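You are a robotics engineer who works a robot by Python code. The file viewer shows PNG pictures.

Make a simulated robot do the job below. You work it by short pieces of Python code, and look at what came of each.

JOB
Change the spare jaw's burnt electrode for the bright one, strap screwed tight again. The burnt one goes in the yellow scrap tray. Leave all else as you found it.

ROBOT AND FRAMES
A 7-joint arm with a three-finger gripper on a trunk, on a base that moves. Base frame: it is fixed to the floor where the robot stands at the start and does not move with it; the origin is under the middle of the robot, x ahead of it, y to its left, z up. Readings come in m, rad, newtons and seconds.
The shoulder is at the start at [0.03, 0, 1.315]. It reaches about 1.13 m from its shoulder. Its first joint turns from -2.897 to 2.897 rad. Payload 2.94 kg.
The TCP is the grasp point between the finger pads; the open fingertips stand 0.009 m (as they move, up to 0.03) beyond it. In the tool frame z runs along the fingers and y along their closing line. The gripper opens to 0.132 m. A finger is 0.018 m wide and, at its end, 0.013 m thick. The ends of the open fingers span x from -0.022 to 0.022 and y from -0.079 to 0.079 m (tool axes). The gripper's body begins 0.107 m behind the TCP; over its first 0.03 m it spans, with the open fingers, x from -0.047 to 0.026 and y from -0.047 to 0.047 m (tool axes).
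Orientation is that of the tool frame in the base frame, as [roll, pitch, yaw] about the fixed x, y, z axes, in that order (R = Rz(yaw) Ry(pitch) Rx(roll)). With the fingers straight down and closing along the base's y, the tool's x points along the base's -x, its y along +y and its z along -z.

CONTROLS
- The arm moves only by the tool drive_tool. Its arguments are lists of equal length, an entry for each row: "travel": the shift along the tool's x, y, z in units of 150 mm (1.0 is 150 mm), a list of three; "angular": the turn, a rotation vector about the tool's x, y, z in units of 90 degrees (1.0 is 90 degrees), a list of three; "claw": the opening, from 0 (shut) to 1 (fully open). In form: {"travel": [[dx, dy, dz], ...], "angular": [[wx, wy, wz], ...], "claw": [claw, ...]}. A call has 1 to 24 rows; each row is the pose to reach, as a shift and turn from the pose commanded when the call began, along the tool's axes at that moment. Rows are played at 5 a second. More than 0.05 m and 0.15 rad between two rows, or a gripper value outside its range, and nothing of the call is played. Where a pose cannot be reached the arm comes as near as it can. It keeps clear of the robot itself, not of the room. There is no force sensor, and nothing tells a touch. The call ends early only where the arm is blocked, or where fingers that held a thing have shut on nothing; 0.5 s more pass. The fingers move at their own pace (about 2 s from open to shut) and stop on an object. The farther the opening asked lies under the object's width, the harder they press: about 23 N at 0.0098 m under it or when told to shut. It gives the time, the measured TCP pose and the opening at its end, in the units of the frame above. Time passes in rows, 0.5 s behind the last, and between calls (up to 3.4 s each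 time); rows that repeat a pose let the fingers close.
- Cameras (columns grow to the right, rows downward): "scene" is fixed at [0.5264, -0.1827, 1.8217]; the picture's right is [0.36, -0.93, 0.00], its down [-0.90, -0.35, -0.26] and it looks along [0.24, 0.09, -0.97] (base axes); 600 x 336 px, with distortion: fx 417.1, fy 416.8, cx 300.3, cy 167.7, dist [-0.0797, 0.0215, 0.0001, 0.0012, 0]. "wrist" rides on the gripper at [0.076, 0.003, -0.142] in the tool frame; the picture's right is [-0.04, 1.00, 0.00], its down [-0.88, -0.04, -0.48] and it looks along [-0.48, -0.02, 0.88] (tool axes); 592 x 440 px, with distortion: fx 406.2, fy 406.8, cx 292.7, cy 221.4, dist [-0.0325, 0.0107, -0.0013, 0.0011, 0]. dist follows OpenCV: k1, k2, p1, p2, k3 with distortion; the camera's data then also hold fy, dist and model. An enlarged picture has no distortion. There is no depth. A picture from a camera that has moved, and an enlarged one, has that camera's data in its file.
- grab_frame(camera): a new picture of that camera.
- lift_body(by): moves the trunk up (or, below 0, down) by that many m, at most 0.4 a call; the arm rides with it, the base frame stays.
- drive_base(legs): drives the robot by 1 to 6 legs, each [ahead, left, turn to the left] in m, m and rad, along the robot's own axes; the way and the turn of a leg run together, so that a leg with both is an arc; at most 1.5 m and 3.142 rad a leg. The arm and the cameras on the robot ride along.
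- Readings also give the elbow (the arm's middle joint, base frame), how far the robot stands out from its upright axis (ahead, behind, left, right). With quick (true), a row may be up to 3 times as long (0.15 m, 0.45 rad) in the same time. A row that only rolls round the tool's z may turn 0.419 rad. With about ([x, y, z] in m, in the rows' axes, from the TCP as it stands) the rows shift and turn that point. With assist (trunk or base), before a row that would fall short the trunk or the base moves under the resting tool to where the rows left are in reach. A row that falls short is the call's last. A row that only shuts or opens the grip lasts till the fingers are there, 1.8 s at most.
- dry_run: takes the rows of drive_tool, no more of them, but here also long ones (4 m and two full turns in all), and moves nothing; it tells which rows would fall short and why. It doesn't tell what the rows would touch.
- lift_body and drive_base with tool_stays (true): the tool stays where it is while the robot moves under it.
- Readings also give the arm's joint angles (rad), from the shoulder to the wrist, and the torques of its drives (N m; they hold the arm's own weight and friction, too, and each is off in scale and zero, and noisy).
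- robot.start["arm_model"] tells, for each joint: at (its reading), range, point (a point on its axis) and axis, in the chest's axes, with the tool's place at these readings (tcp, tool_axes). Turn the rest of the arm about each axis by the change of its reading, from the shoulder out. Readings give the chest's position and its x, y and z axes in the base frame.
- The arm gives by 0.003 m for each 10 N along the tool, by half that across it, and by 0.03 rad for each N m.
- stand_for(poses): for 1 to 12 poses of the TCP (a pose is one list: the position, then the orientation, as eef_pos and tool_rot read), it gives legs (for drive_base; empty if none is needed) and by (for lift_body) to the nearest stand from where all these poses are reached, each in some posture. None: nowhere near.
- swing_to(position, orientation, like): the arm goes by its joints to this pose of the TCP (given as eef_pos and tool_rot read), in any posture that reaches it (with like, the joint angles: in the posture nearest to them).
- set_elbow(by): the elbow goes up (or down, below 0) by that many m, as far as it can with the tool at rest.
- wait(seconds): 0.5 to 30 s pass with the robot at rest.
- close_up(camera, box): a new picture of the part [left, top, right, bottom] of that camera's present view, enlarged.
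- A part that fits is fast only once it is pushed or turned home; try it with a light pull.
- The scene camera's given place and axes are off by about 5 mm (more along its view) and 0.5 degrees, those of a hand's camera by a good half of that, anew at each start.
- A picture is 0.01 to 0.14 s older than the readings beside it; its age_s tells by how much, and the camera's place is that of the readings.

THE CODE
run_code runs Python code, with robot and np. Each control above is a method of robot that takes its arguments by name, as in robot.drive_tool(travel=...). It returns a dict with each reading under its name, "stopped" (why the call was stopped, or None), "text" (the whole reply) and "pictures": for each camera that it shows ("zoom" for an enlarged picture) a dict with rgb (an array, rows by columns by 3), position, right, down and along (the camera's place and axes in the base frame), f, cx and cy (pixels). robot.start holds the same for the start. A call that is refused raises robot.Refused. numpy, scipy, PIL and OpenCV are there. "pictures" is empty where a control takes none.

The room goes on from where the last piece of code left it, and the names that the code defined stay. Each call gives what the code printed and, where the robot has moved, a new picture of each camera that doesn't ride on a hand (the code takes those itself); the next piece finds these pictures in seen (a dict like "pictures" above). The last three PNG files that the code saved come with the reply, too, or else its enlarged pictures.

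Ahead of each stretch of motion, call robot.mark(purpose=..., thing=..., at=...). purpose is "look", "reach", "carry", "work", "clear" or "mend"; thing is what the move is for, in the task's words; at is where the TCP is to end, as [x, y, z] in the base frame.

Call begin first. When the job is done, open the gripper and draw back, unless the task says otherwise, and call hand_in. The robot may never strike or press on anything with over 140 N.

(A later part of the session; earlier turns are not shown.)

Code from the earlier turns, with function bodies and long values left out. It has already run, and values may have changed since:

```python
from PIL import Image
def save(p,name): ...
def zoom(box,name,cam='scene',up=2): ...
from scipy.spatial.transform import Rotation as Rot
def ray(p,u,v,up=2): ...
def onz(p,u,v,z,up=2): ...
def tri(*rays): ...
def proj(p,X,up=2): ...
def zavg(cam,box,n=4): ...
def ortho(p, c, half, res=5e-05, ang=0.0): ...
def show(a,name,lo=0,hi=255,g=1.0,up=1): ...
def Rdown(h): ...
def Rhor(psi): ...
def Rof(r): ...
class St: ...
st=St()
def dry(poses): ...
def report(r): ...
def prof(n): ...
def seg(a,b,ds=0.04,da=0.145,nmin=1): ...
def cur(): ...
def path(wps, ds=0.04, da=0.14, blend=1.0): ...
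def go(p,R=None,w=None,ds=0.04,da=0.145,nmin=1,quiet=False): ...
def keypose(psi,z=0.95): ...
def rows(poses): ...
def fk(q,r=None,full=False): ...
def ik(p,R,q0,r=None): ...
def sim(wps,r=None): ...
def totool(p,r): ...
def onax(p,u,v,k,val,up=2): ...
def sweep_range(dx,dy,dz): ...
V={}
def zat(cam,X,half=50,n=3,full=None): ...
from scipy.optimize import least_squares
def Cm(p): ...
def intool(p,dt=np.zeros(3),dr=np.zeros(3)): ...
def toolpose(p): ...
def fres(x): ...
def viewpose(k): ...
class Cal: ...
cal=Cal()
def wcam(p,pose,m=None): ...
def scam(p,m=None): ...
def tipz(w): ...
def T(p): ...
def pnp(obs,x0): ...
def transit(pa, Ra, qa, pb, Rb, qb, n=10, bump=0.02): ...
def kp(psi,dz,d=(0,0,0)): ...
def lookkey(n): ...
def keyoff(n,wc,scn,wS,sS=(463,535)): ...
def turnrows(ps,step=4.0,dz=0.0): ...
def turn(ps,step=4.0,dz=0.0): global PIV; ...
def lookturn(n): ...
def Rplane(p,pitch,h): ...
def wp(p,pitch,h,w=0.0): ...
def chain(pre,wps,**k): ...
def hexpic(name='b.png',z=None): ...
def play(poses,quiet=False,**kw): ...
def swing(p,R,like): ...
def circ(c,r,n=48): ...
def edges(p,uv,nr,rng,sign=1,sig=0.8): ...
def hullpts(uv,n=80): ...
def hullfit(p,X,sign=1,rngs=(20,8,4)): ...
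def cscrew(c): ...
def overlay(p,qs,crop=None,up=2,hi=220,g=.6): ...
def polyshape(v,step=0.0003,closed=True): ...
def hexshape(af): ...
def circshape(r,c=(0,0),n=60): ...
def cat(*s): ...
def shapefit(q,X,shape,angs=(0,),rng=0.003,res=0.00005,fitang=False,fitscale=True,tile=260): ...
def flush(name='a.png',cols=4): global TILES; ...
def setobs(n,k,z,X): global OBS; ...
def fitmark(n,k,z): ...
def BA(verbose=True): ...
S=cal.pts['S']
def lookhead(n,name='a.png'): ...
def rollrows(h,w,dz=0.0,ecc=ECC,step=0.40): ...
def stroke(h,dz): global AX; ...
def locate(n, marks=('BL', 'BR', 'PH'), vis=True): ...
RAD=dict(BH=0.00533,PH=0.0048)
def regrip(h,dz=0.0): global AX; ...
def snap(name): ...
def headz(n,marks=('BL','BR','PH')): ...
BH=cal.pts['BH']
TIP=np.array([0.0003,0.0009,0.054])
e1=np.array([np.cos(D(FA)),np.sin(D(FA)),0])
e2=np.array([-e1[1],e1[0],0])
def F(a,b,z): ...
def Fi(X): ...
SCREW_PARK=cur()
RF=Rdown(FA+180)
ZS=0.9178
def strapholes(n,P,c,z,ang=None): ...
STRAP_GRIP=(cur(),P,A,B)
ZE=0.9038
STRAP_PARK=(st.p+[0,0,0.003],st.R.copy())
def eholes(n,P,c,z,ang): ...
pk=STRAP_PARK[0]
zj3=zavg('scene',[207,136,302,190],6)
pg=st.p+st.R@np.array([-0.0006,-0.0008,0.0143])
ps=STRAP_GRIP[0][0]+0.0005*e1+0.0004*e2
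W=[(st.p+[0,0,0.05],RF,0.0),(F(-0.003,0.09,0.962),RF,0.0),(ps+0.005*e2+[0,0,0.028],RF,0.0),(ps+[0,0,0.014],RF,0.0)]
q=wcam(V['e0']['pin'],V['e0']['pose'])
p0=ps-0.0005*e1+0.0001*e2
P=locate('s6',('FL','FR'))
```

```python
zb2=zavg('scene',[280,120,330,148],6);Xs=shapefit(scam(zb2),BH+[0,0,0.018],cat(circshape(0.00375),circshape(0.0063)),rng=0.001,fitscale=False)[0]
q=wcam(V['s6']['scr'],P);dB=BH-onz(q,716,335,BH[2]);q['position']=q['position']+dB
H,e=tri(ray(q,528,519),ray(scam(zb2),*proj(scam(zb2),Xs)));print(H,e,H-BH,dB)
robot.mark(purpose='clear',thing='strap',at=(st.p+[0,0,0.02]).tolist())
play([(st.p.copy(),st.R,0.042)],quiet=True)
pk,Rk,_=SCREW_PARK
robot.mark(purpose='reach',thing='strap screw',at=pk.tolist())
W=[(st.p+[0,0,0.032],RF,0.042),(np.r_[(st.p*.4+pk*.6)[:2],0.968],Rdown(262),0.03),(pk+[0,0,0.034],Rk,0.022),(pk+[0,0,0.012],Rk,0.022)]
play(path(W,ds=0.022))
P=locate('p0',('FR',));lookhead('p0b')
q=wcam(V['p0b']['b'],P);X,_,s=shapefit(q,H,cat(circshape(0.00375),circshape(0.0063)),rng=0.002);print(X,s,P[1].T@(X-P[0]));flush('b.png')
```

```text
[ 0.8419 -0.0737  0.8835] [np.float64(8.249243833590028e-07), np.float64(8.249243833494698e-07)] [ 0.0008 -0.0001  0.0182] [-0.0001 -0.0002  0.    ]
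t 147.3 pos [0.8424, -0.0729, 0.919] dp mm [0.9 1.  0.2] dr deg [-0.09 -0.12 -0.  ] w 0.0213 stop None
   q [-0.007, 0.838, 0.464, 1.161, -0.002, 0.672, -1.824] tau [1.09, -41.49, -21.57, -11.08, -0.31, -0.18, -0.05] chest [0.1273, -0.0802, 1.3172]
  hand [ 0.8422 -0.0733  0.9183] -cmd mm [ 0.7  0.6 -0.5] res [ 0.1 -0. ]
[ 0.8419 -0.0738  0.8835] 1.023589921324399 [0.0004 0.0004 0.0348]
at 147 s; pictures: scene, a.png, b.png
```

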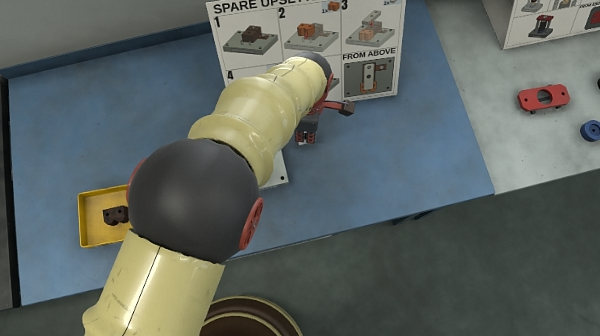

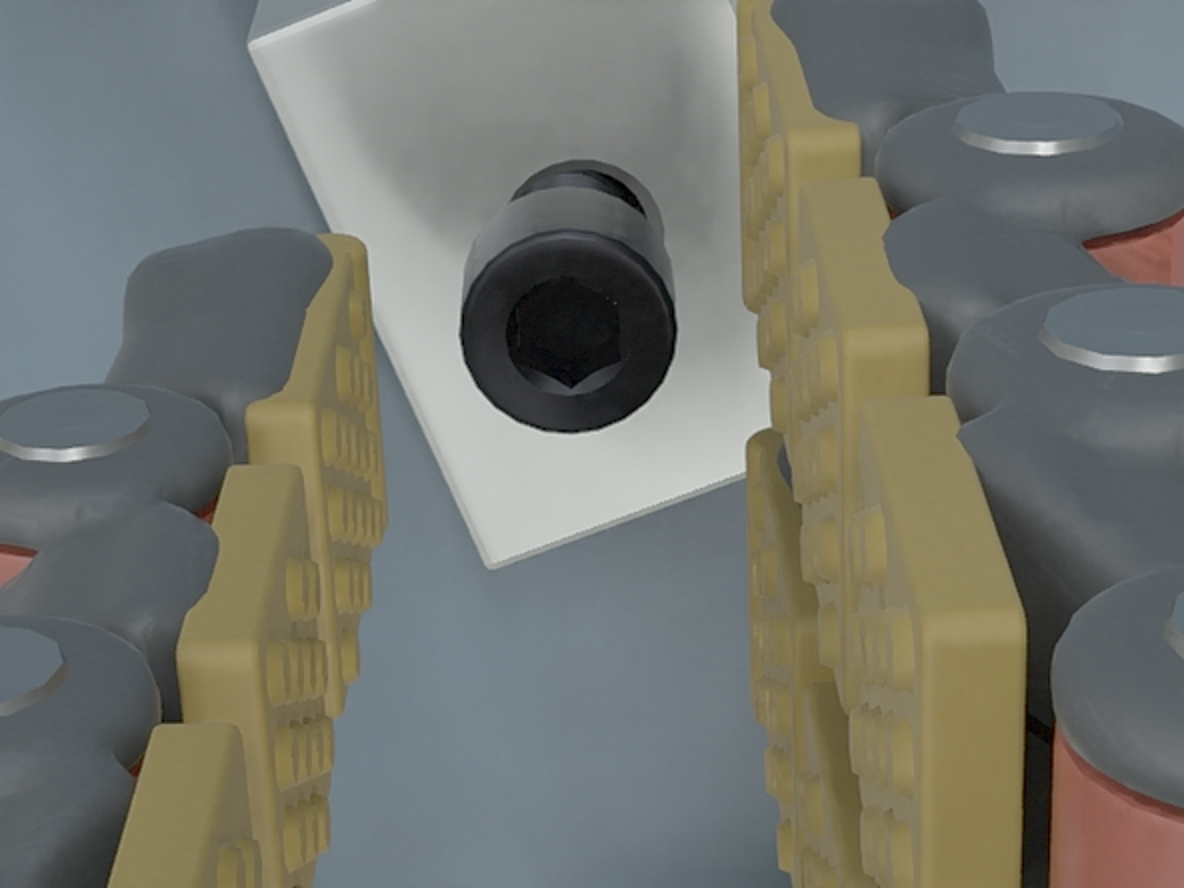

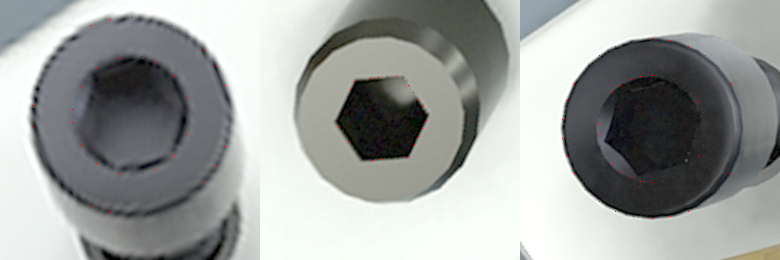

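```python
pg=st.p+st.R@np.array([0.0002,0.0,0.0120])
play(seg(cur(),(pg,st.R,0.021),ds=0.007)+[(pg,st.R,0.0)])
assert 0.008<st.last['gripper_width']<0.012
R1=Rdown(355);p1=np.r_[S[:2],ZS+0.005]-R1@TIP-[0.001,0,0]
robot.mark(purpose='carry',thing='strap screw into the strap',at=(p1-[0,0,0.021]).tolist())
pre=[(pg+[0,0,d],st.R,0.0) for d in(0.003,0.008,0.016)]
W=[(pg+[0,0,0.05],Rdown(292),0.0),(np.r_[(pg*.6+p1*.4)[:2],0.99],Rdown(322),0.0),(p1+[0,0,0.014],R1,0.0),(p1,R1,0.0)]
play(chain(pre,W,ds=0.022))
P=locate('i0',('BL','FR'));lookhead('i0b')
X=shapefit(wcam(V['i0b']['b'],P),np.r_[S[:2],ZS],circshape(0.00475),rng=0.002,fitscale=False)[0];HT=P[1].T@(X-P[0]);print(Fi(X),HT,P[1].T@(np.r_[S[:2],ZS]-P[0]));flush('b.png')
```

```text
t 148.9 pos [0.8415, -0.0744, 0.9069] dp mm [-0.1 -0.3  0.1] dr deg [-0.23 -0.03 -0.  ] w 0.0111 stop None
   q [-0.005, 0.859, 0.466, 1.147, -0.003, 0.663, -1.822] tau [0.99, -41.47, -21.82, -11.04, -0.28, 0.01, -0.04] chest [0.1274, -0.0802, 1.3172]
t 152.7 pos [0.7318, 0.0229, 0.9762] dp mm [ 0.1  0.6 -0.6] dr deg [0.05 0.23 0.07] w 0.0111 stop None
   q [-0.171, 0.524, 0.574, 1.478, 0.002, 0.564, -2.885] tau [0.4, -34.82, -20.06, -9.61, -0.34, -0.01, -0.09] chest [0.125, -0.0777, 1.3166]
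  hand [0.7334 0.0225 0.9753] -cmd mm [ 1.7  0.2 -1.5] res [ 0.5  3.  -0.3 -3.1]
[ 0.0012 -0.0003  0.9178] [0.0008 0.0007 0.0575] [-0.0003  0.0012  0.0575]
at 153 s; pictures: scene, a.png, b.png
```

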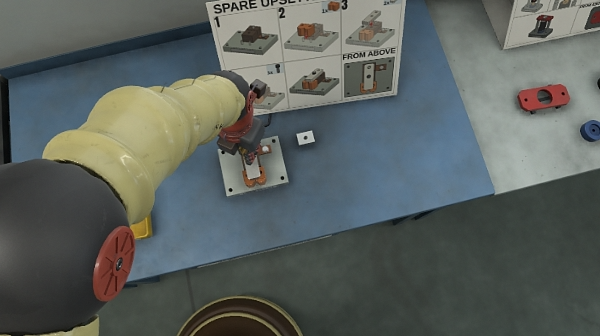

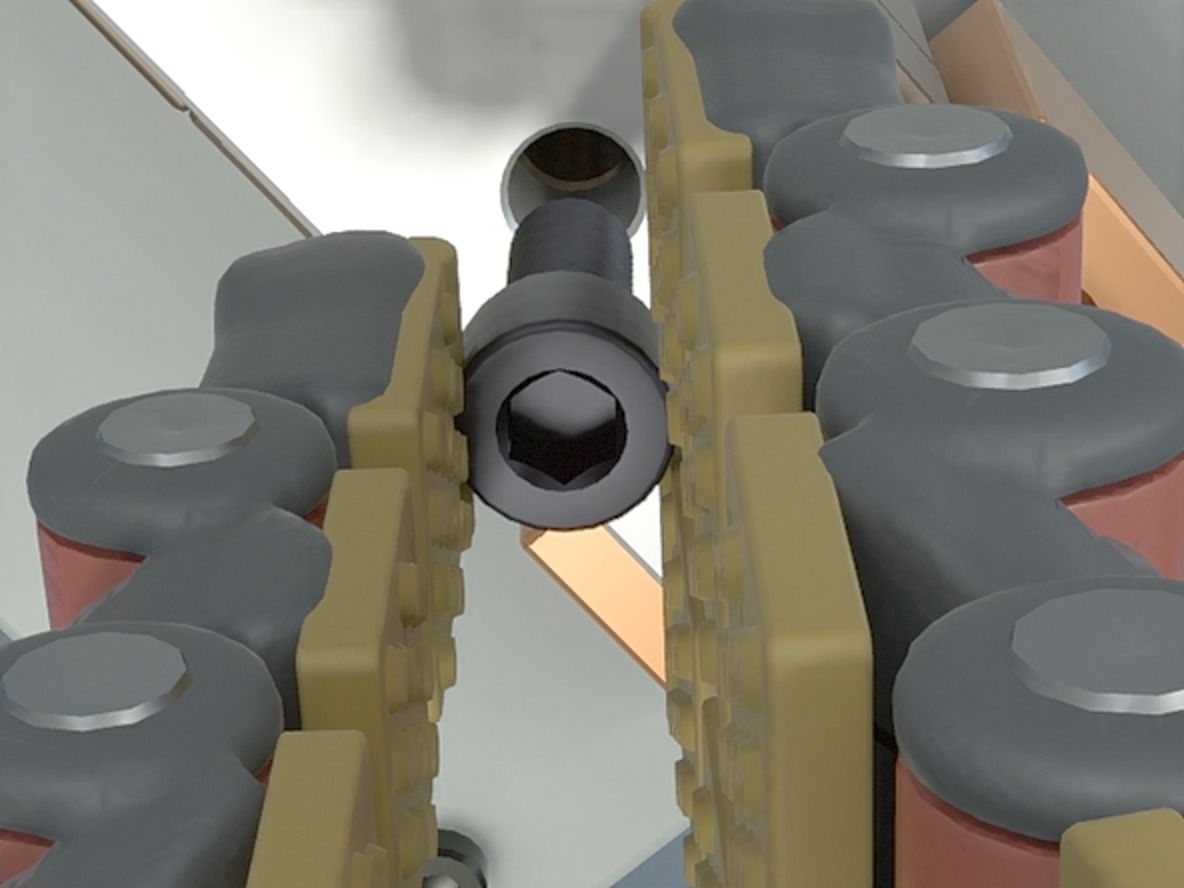

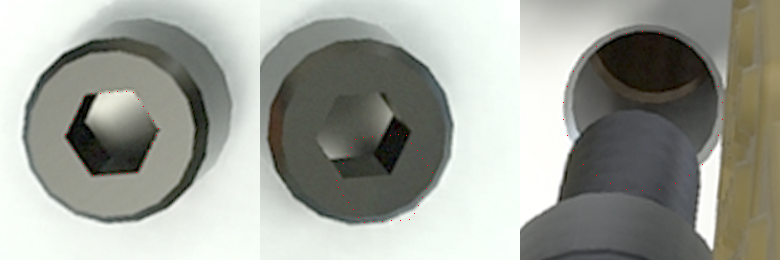

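```python
P=locate('i1',('BL','PH'));q=wcam(V['i0b']['b'],P)
X=shapefit(q,np.r_[S[:2],ZS],circshape(0.00475),rng=0.002,fitscale=False)[0];HT=P[1].T@(X-P[0]);print(Fi(X),HT,P[1].T@(np.r_[S[:2],ZS]-P[0]));TILES=[]
t=T(V['i0b']['b'])
for z in(0.0225,0.0235):print('head',onax(t,561,430,2,z),'tip',onax(t,571,199,2,z+0.0292)-[0.004,0,0])
zs2=zavg('scene',[228,132,288,166],6);show(zs2['avg'],'a.png',0,200,.6,2)
```

```text
hand [0.7325 0.0223 0.9764] -cmd mm [ 0.8 -0.  -0.4] res [-0.7 -0.8  0.6  0.6]
[0.0002 0.0003 0.9178] [0.0006 0.0006 0.0586] [0.0006 0.0009 0.0586]
head [-0.0006 -0.0001  0.0225] tip [-0.0012  0.0007  0.0517]
head [-0.001  -0.0001  0.0235] tip [-0.0016  0.0007  0.0527]
at 153 s; pictures: a.png
```

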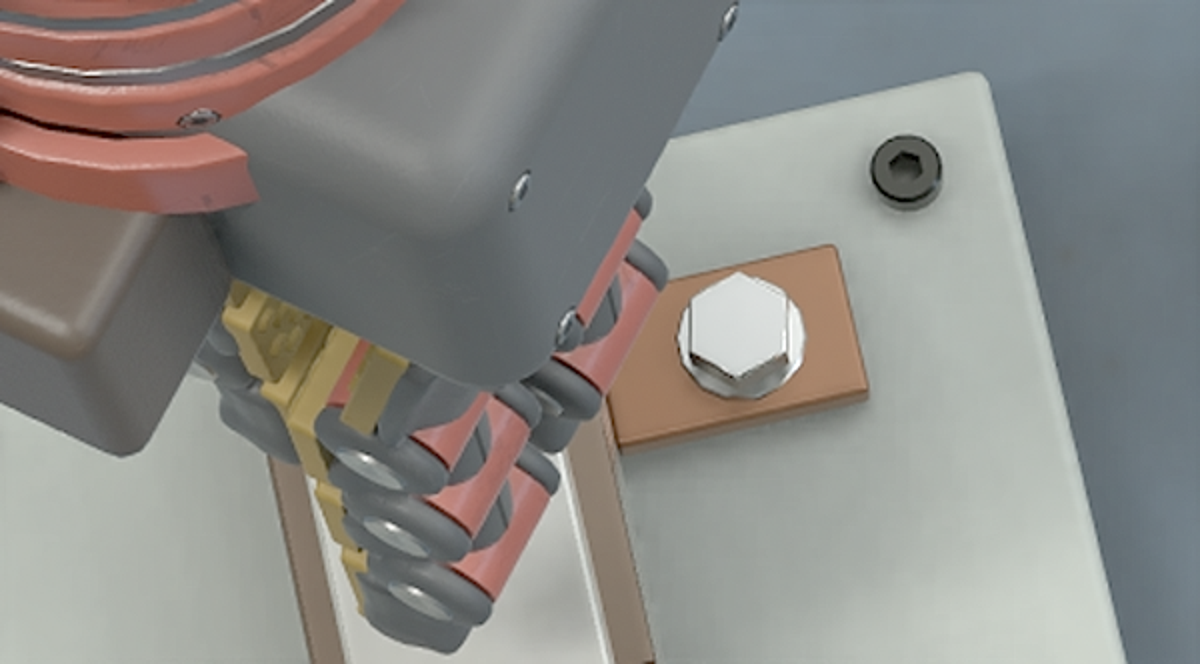

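```python
p0=st.p+st.R@np.array([0.0016,0.0,0]);ty=st.R[:,1]
play([(p0-[0,0,d]+ty*0.0004*max(0,d-0.007)/0.012,st.R,0.0) for d in(0.0015,0.0035,0.0055,0.0075,0.010,0.0125)])
P=locate('i2',('BL','PH'));lookhead('i2b','b.png');TILES=[]
if P[0][2]-st.p[2]<0.0015:
    play([(p0-[0,0,d]+ty*0.0005*max(0,d-0.007)/0.012,st.R,0.0) for d in(0.015,0.018,0.0205,0.0222)])
    headz('i3',('BL','PH'));TILES=[]
```

```text
t 154.4 pos [0.7331, 0.0211, 0.9646] dp mm [-0.2 -0.9  0.3] dr deg [-0.07  0.24  0.07] w 0.0111 stop None
   q [-0.169, 0.548, 0.579, 1.463, 0.002, 0.55, -2.887] tau [0.17, -34.69, -20.69, -9.27, -0.14, -0.23, -0.06] chest [0.1252, -0.0776, 1.3166]
  hand [0.7348 0.0215 0.9644] -cmd mm [ 1.5 -0.5  0.1] res [-0.5 -1.   0.4  0.7]
t 155.5 pos [0.7328, 0.0204, 0.9552] dp mm [-0.4 -1.1  0.6] dr deg [0.06 0.34 0.07] w 0.0115 stop None
   q [-0.169, 0.564, 0.585, 1.456, 0.005, 0.538, -2.89] tau [1.0, -35.46, -21.68, -11.29, -0.37, -0.44, -0.14] chest [0.1249, -0.0777, 1.3166]
  hand [0.7335 0.0212 0.9548] -cmd mm [ 0.3 -0.3  0.2] res [-0.5 -1.3  0.4  1. ]
  head rise mm 7.41 in tool [-0.0005  0.      0.022 ] scale 0.994
at 156 s; pictures: scene, b.png, a.png
```

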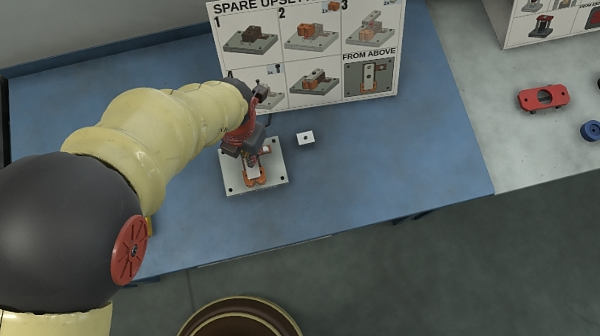

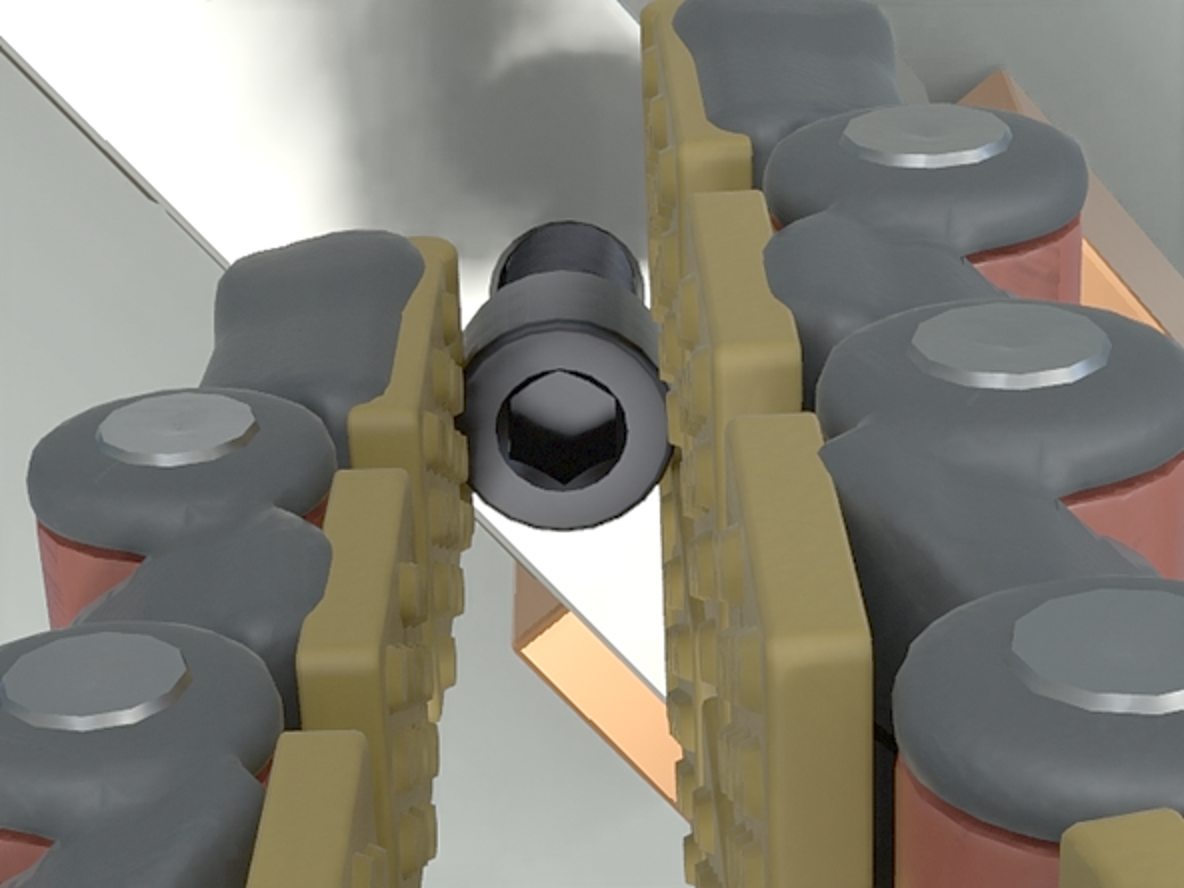

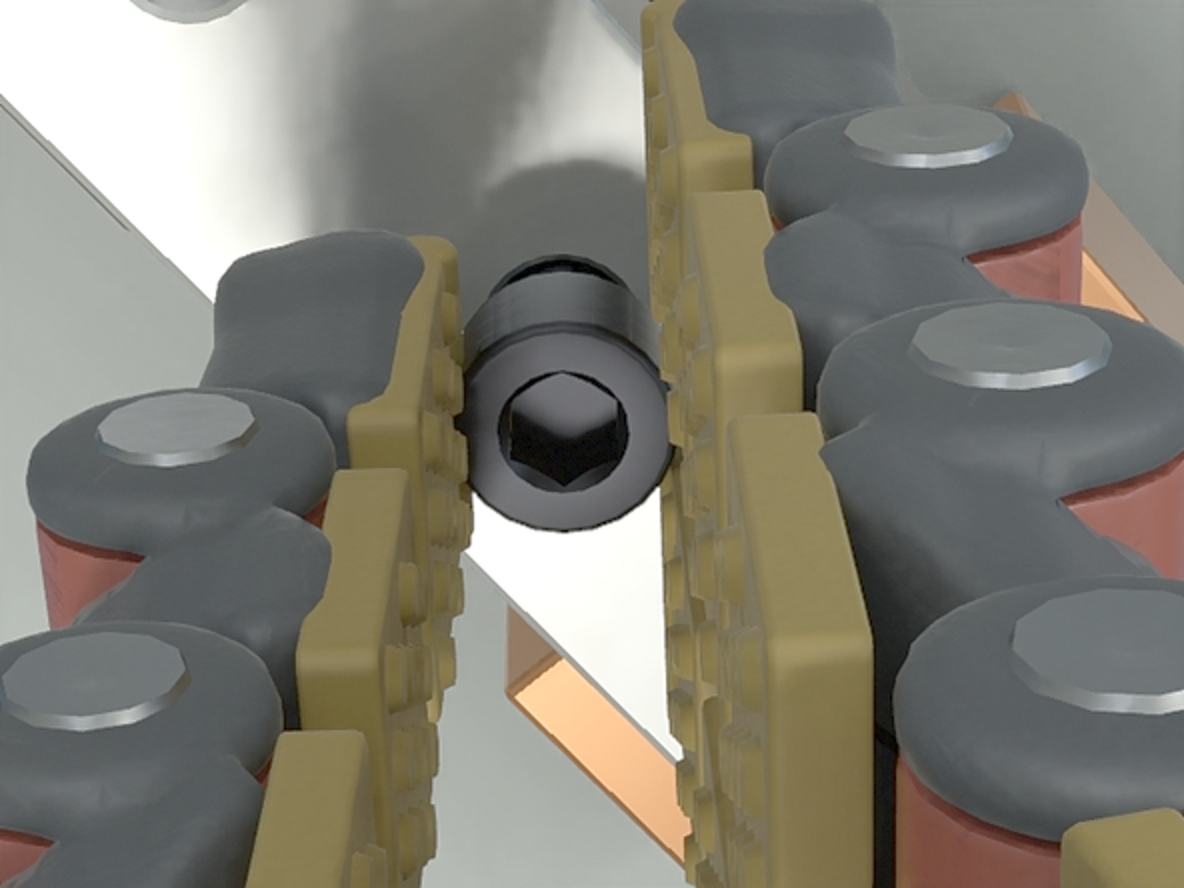

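```python
def locate(n,marks=('BL','BR','PH'),vis=True):
    snap(n);V[n]['load']=True;p0=viewpose(n);ob=[]
    for m in marks:
        X=cal.pts[m];u,v=proj(wcam(V[n]['full'],p0),X,1)
        if not(12<u<580 and 12<v<400):continue
        z=zat('wrist',X,50,2,wcam(V[n]['full'],p0));q=wcam(z,p0)
        if m in('BL','BR','FL','FR'):
            Y,a,s=shapefit(q,X,cat(hexshape(0.0039),circshape(0.0038)),[4.2],rng=0.004,fitscale=False);TILES.pop()
            Y,a,s=shapefit(q,Y,hexshape(0.0039),[4.2],rng=0.0006)
        else:Y,a,s=shapefit(q,X,circshape(RAD[m]),rng=0.003)
        ob.append((X,z,proj(q,Y),10 if m=='PH' else 3))
    def pose(x):return p0[0]+x[:3],Rot.from_rotvec(x[3:]).as_matrix()@p0[1]
    s=least_squares(lambda x:np.r_[np.concatenate([(proj(wcam(z,pose(x)),X)-uv)/w for X,z,uv,w in ob]),x[:3]/0.001,x[3:]/0.0015],np.zeros(6),x_scale=1e-3)
    P=pose(s.x);V[n]['pose']=P;print('  hand',P[0],'-cmd mm',((P[0]-st.p)*1e3).round(1),'res',s.fun[:-6].round(1));return P
robot.mark(purpose='work',thing='screw the strap screw in',at=[S[0],S[1],0.948])
st.h=355.0;AX=np.array([0.7318,0.0215,st.p[2]-0.0006])
play(rollrows(25,0.0,-0.0019,ecc=np.array([-0.0008,0,0])));st.h=25;AX=AX-[0,0,0.0019]
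headz('j1',('BL','BR'));Image.open('a.png').save('c.png')
regrip(355,0.001);report(st.last);headz('j1b',('BL','FR'));flush('b.png',6)
```

```text
t 159.6 pos [0.7326, 0.0218, 0.9542] dp mm [ 0.1 -0.   2.1] dr deg [-0.05  0.04 -0.13] w 0.0115 stop None
   q [-0.171, 0.571, 0.576, 1.461, 0.002, 0.531, 2.878] tau [1.57, -35.78, -19.19, -12.03, -0.43, -0.95, -0.14] chest [0.1242, -0.0783, 1.317]
  hand [0.7336 0.0219 0.9537] -cmd mm [1.  0.1 1.6] res [-0.   0.1  0.1 -0.1]
  head rise mm 5.66 in tool [-0.0008  0.0001  0.0226] scale 0.996
t 164.9 pos [0.7328, 0.0221, 0.9534] dp mm [ 0.9 -0.1  0.3] dr deg [-0.31  0.08  0.19] w 0.0106 stop None
   q [-0.175, 0.56, 0.592, 1.454, -0.009, 0.531, -2.873] tau [0.44, -34.2, -21.18, -10.37, -0.17, -0.03, -0.02] chest [0.1253, -0.0771, 1.3173]
  hand [0.733  0.0225 0.9531] -cmd mm [1.2 0.3 0. ] res [-0.   0.3  0.1 -0.3]
  head rise mm 5.28 in tool [0.     0.001  0.0225] scale 0.996
at 165 s; pictures: scene, c.png, a.png, b.png
```

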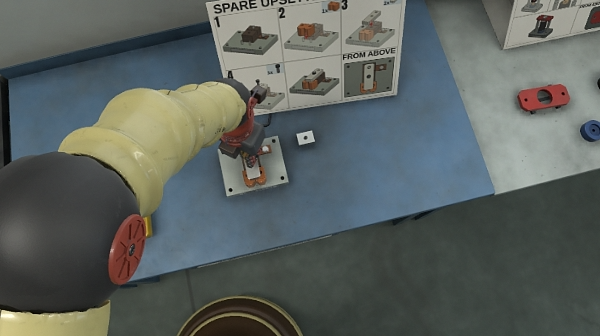

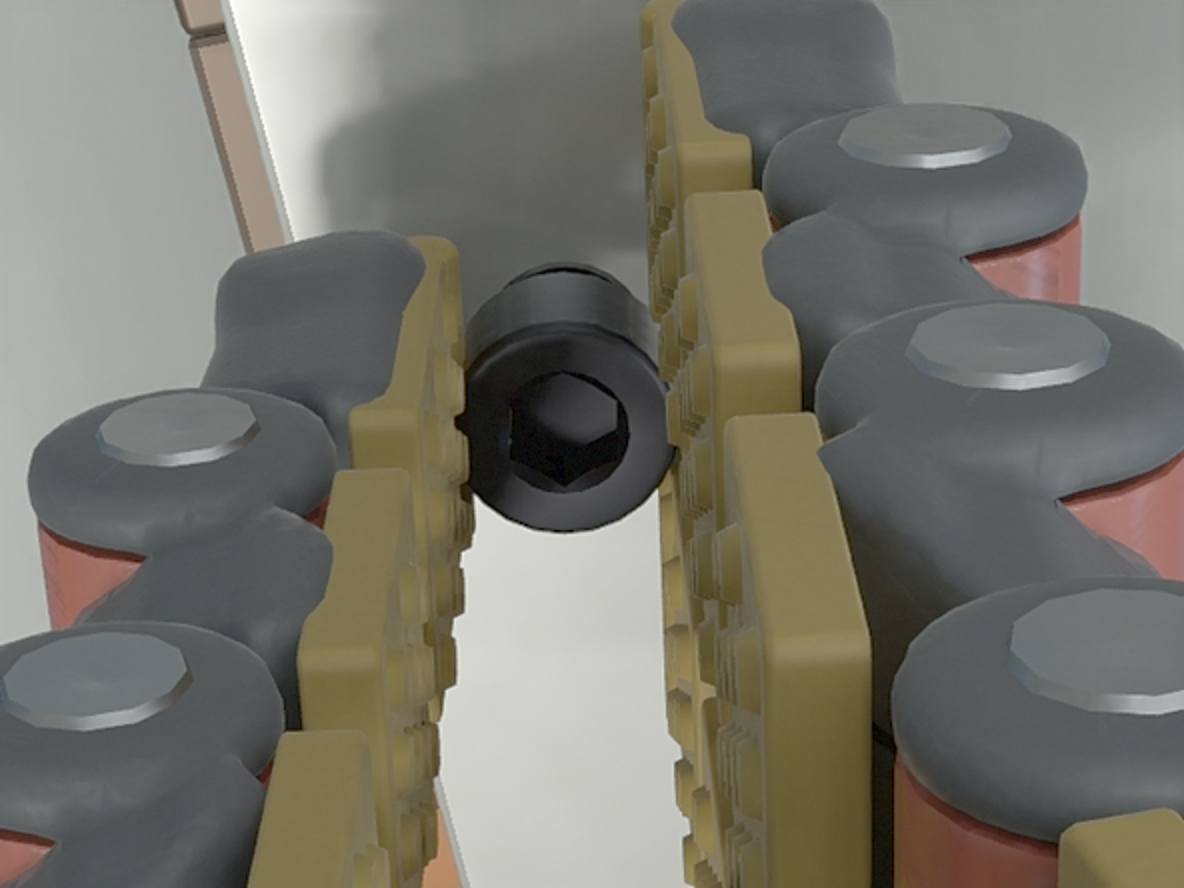

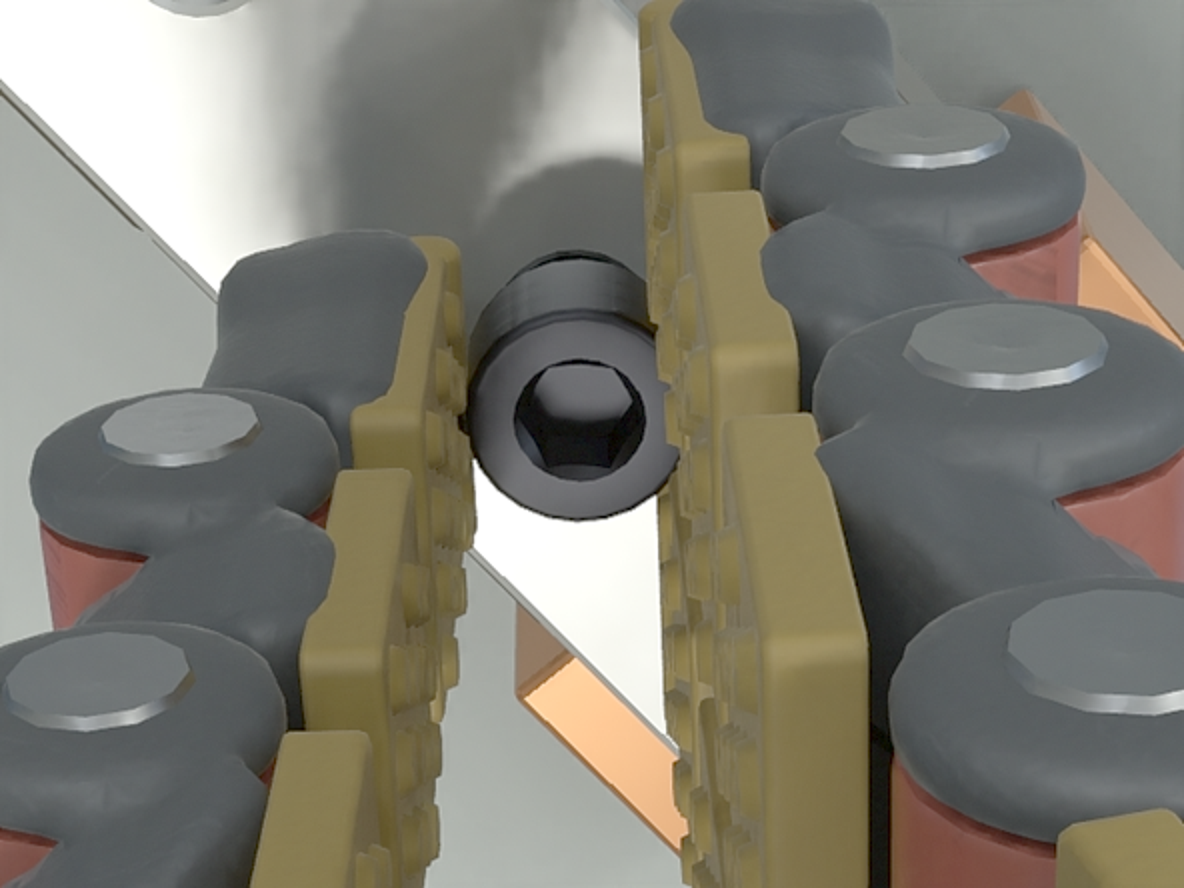

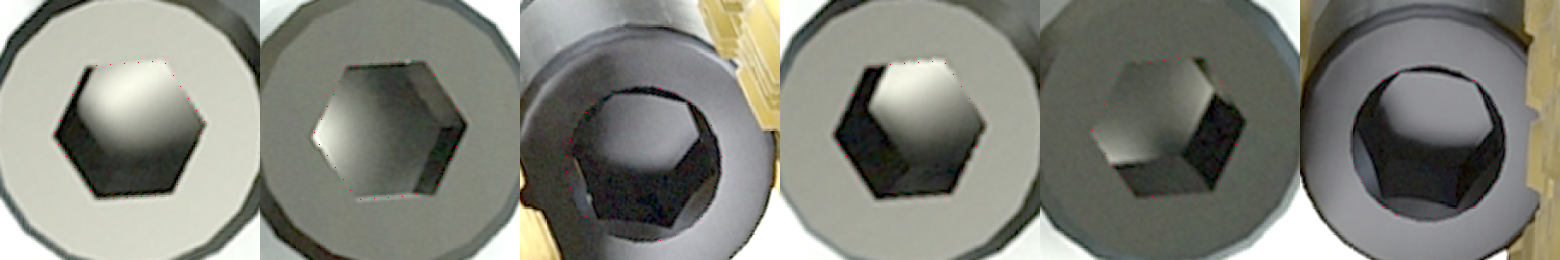

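```python
for i in(2,3,4):
    stroke(25,-0.00115);hz=headz('j%d'%i,('BL','BR'));Image.open('a.png').save('c.png')
    regrip(355,0.0007 if i==2 else 0);headz('j%db'%i,('BL','FR'))
flush('b.png',6)
```

```text
t 169.1 pos [0.7306, 0.0234, 0.9541] dp mm [-0.9  1.3  2.1] dr deg [ 0.29  0.13 -0.19] w 0.0106 stop None
   q [-0.169, 0.583, 0.55, 1.487, 0.007, 0.517, 2.873] tau [2.03, -36.1, -22.12, -11.19, -0.3, -0.62, -0.17] chest [0.125, -0.0769, 1.3173]
  hand [0.7322 0.0222 0.9525] -cmd mm [0.7 0.1 0.5] res [ 0.1 -0.2  0.   0.1]
  head rise mm 4.63 in tool [0.0003 0.001  0.0224] scale 1.001
  hand [0.7328 0.0219 0.9519] -cmd mm [ 0.9 -0.3 -0.8] res [ 0.1 -0.1 -0.  -0.2]
  head rise mm 4.35 in tool [0.0003 0.0004 0.0221] scale 0.998
t 178.4 pos [0.731, 0.0225, 0.951] dp mm [-0.5  0.4 -0.5] dr deg [ 0.01  0.07 -0.13] w 0.0096 stop None
   q [-0.171, 0.581, 0.553, 1.485, 0.002, 0.515, 2.878] tau [1.99, -37.42, -22.65, -11.73, -0.53, -0.63, -0.27] chest [0.1253, -0.0767, 1.3173]
  hand [0.7316 0.0222 0.951 ] -cmd mm [ 0.1  0.  -0.5] res [ 0.7  3.5 -0.5 -3.2]
  head rise mm 3.72 in tool [0.0008 0.0009 0.0219] scale 1.001
  hand [0.7325 0.0224 0.951 ] -cmd mm [ 0.6  0.2 -0.5] res [-0.2  0.1  0.1 -0.1]
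  head rise mm 3.26 in tool [0.0004 0.001  0.0223] scale 0.995
t 188.1 pos [0.7321, 0.0219, 0.9497] dp mm [ 0.6 -0.2 -0.7] dr deg [-0.04  0.3  -0.13] w 0.0108 stop None
   q [-0.171, 0.569, 0.588, 1.454, 0.005, 0.531, 2.876] tau [2.37, -35.96, -21.71, -11.76, -0.57, -0.46, -0.21] chest [0.125, -0.0767, 1.3173]
  hand [0.732  0.0225 0.9502] -cmd mm [ 0.5  0.4 -0.2] res [ 0.6  3.7 -0.6 -3.4]
  head rise mm 2.2 in tool [0.0004 0.001  0.0225] scale 1.001
  hand [0.7322 0.0222 0.9502] -cmd mm [ 0.3 -0.  -0.2] res [-0.   0.1  0.  -0. ]
  head rise mm 1.99 in tool [0.0007 0.0008 0.0228] scale 0.994
at 194 s; pictures: scene, c.png, a.png, b.png
```

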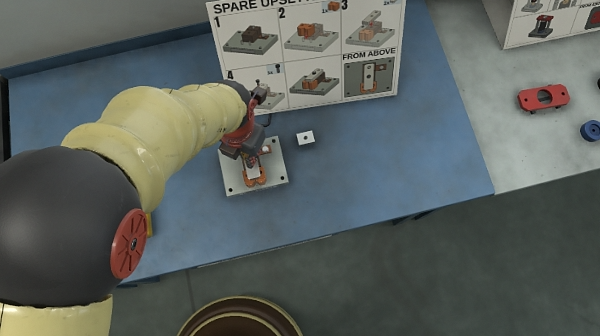

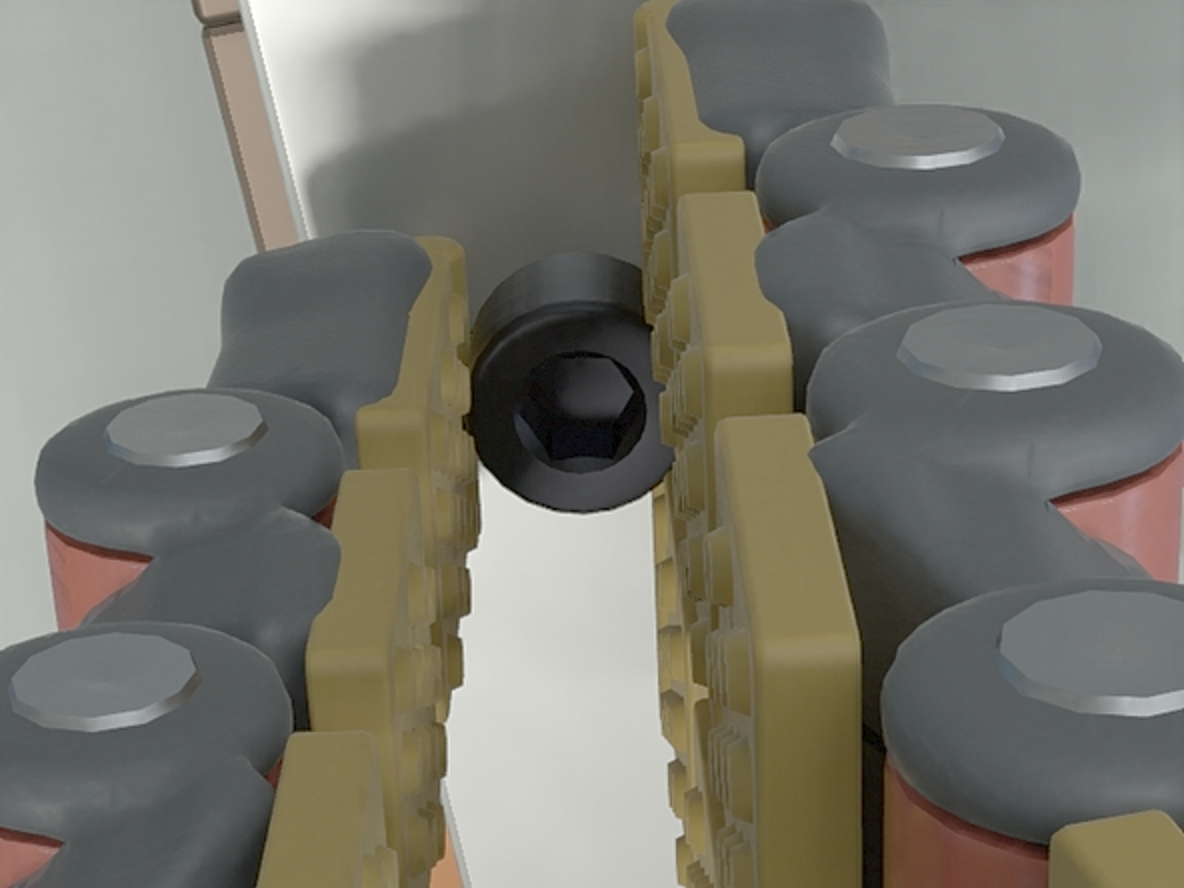

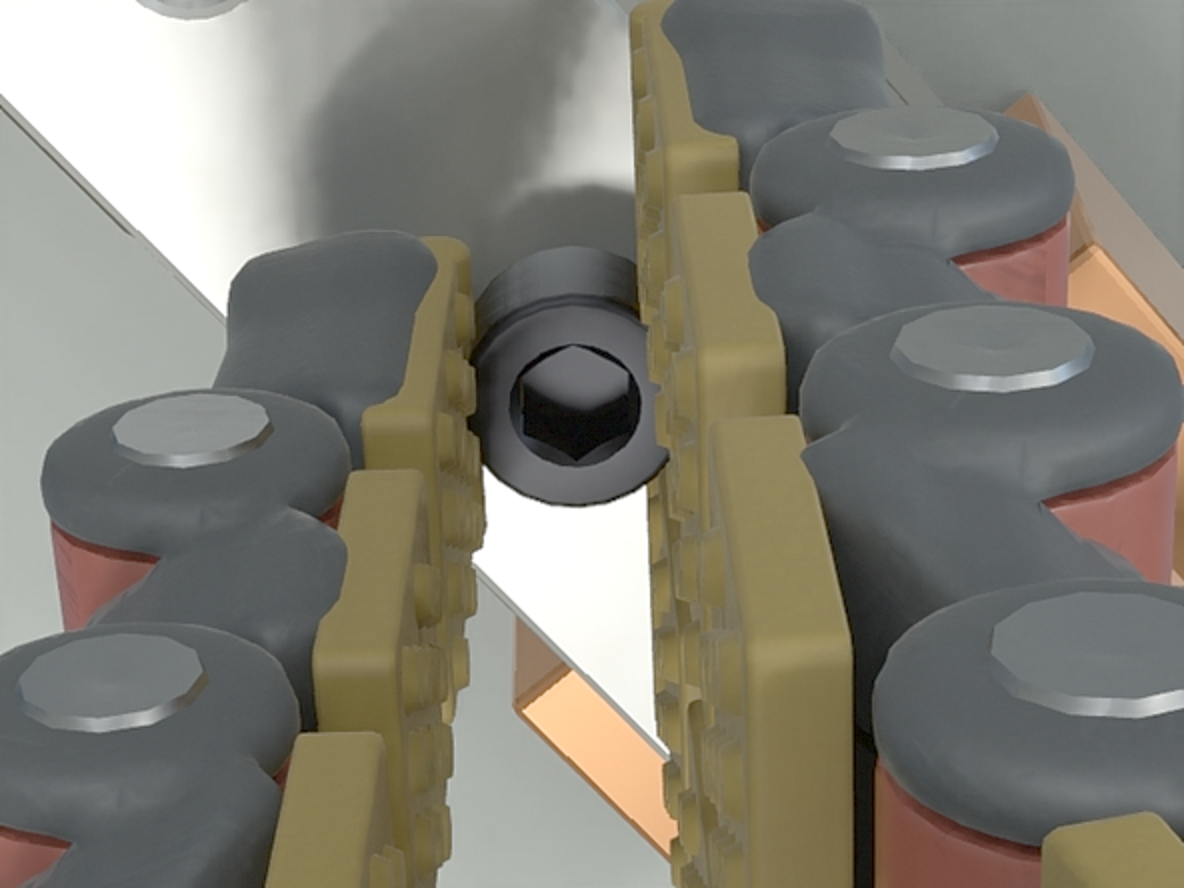

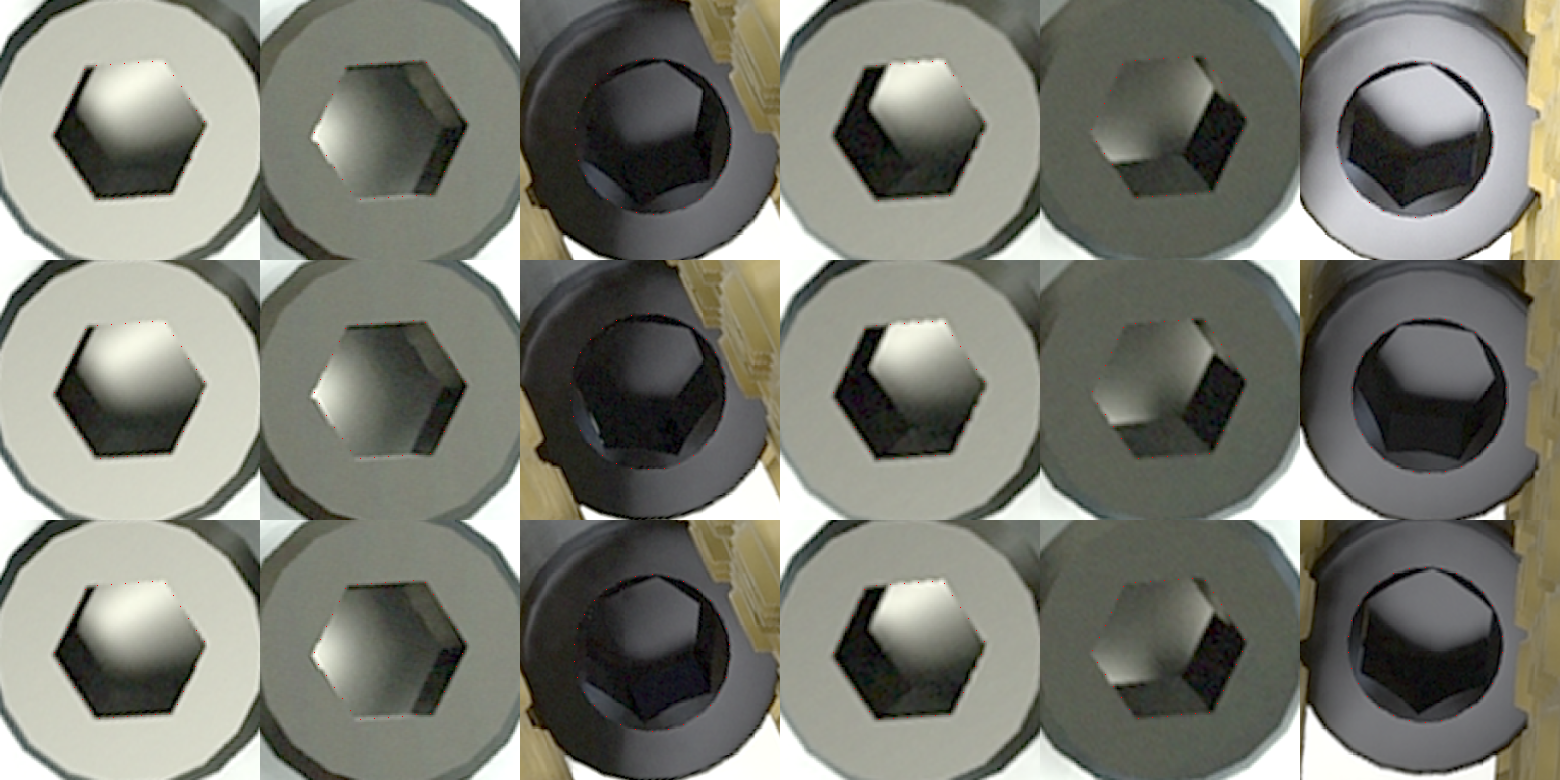

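```python
def hexang(n):
    b=zavg('wrist',[255,152,330,208],6);V.setdefault(n,{})['hx']=b;P=(np.zeros(3),Rdown(0));q=wcam(b,P)
    X,_,s=shapefit(q,np.array([0,-0.001,-0.0228]),circshape(0.00375),rng=0.0015);TILES.pop()
    Y,a,s=shapefit(q,X-[0,0,0.0004],hexshape(0.0062),range(0,60,3),rng=0.0001,fitang=True,fitscale=False)
    print('  hex in hand',round(a%60,1),'world',round((a+st.h)%60,1),'w',st.last['gripper_width'],'tau7',st.last['joint torques'][6]);return a%60
a0=hexang('j4b')
stroke(25,-0.00115);hexang('j5')
regrip(355,0.0003);hz=headz('j5b',('BL','FR'));del TILES[-3:];a0=hexang('j5b')
stroke(195,-0.00055);hexang('j6');flush('b.png')
```

```text
hex in hand 30.6 world 25.6 w 0.0097 tau7 -0.14
t 197.5 pos [0.7299, 0.0224, 0.9495] dp mm [-1.6  0.3  0.3] dr deg [ 0.01  0.19 -0.31] w 0.0093 stop None
   q [-0.171, 0.579, 0.572, 1.468, 0.003, 0.522, 2.88] tau [2.54, -37.3, -21.56, -11.89, -0.42, -0.76, -0.1] chest [0.1249, -0.0766, 1.3173]
  hex in hand 30.0 world 55.0 w 0.0093 tau7 -0.1
  hand [0.7323 0.0224 0.9498] -cmd mm [0.4 0.2 0.3] res [-0.1  0.2  0.1 -0.1]
  head rise mm 0.89 in tool [0.0007 0.001  0.0235] scale 0.99
  hex in hand 0.1 world 55.1 w 0.0111 tau7 -0.23
t 205.3 pos [0.7321, 0.0213, 0.9499] dp mm [0.1 0.5 1. ] dr deg [0.14 0.04 0.05] w 0.0111 stop None
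   q [-0.168, 0.588, 0.552, 1.482, 0.003, 0.513, -0.094] tau [-0.55, -33.99, -19.49, -9.92, 0.2, -0.27, -0.1] chest [0.1251, -0.079, 1.3166]
  hex in hand 2.6 world 17.6 w 0.0111 tau7 -0.1
at 205 s; pictures: scene, a.png, b.png
```

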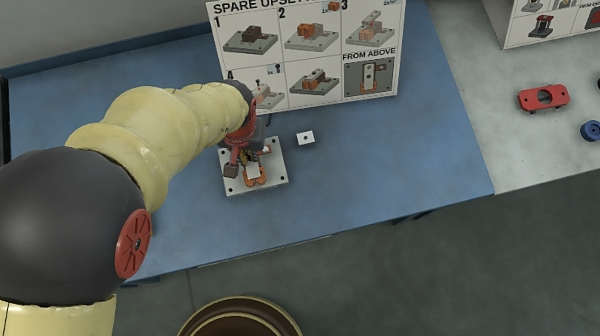

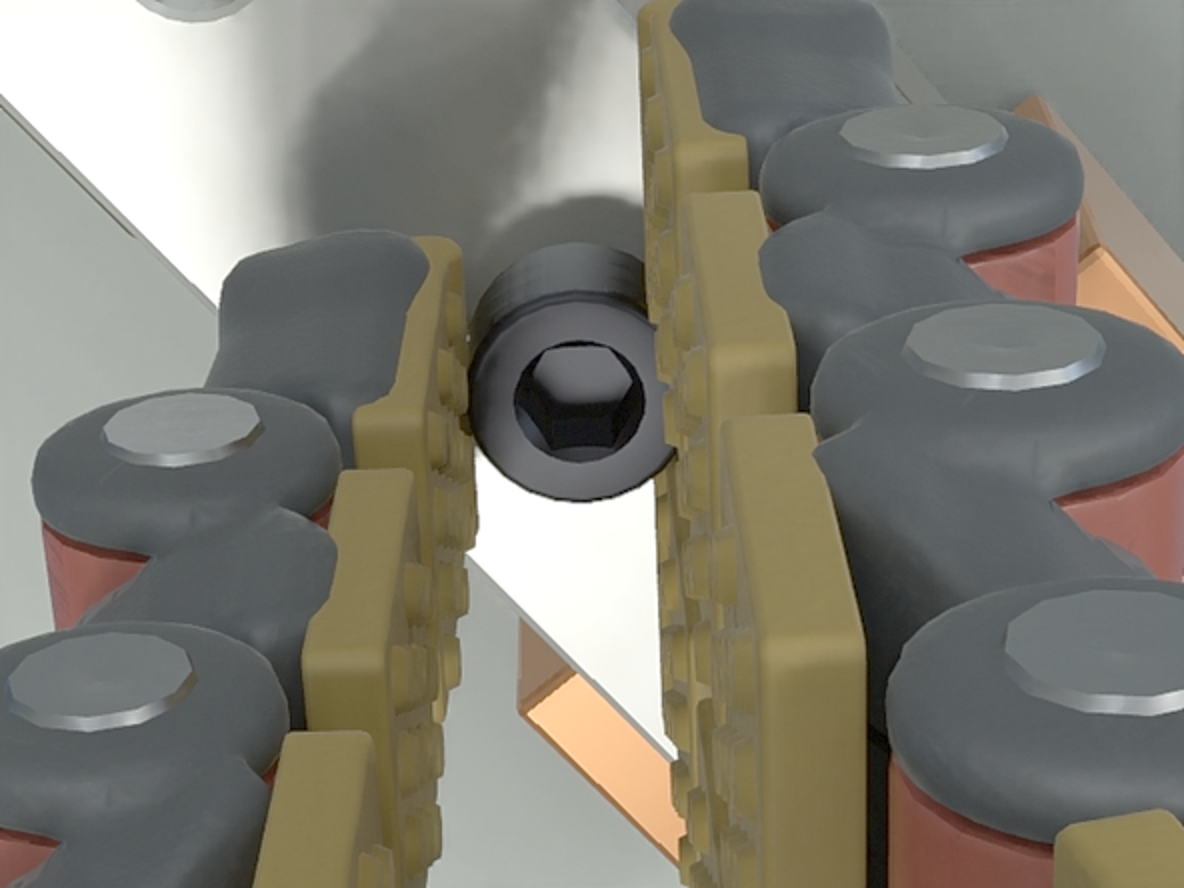

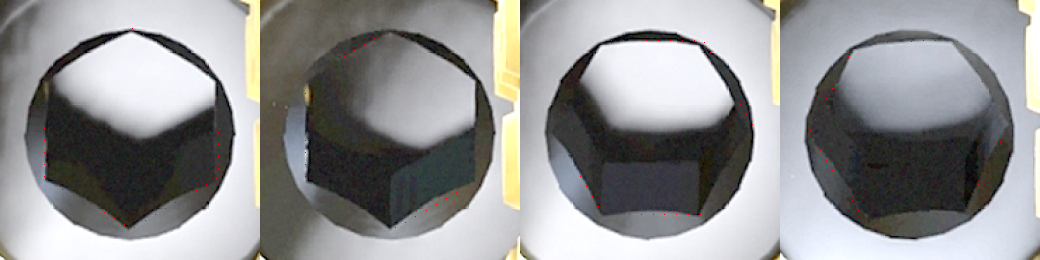

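```python
a0=2.6
for i in range(6):
    stroke(st.h-27,-0.00005);a=hexang('j7_%d'%i)
    if abs((a-a0+30)%60-30)>6 or st.last['joint torques'][6]>0.12:break
    a0=a
flush('b.png');lookhead('j8')
```

```text
t 206.2 pos [0.7317, 0.0205, 0.9487] dp mm [ 0.  -0.3 -0.2] dr deg [ 0.01 -0.06  0.16] w 0.0097 stop None
   q [-0.169, 0.586, 0.555, 1.484, 0.0, 0.513, 0.379] tau [-1.48, -36.04, -20.76, -9.85, 0.06, -0.24, 0.05] chest [0.1254, -0.0788, 1.3165]
  hex in hand 29.6 world 17.6 w 0.0097 tau7 0.05
at 206 s; pictures: scene, b.png, a.png
```

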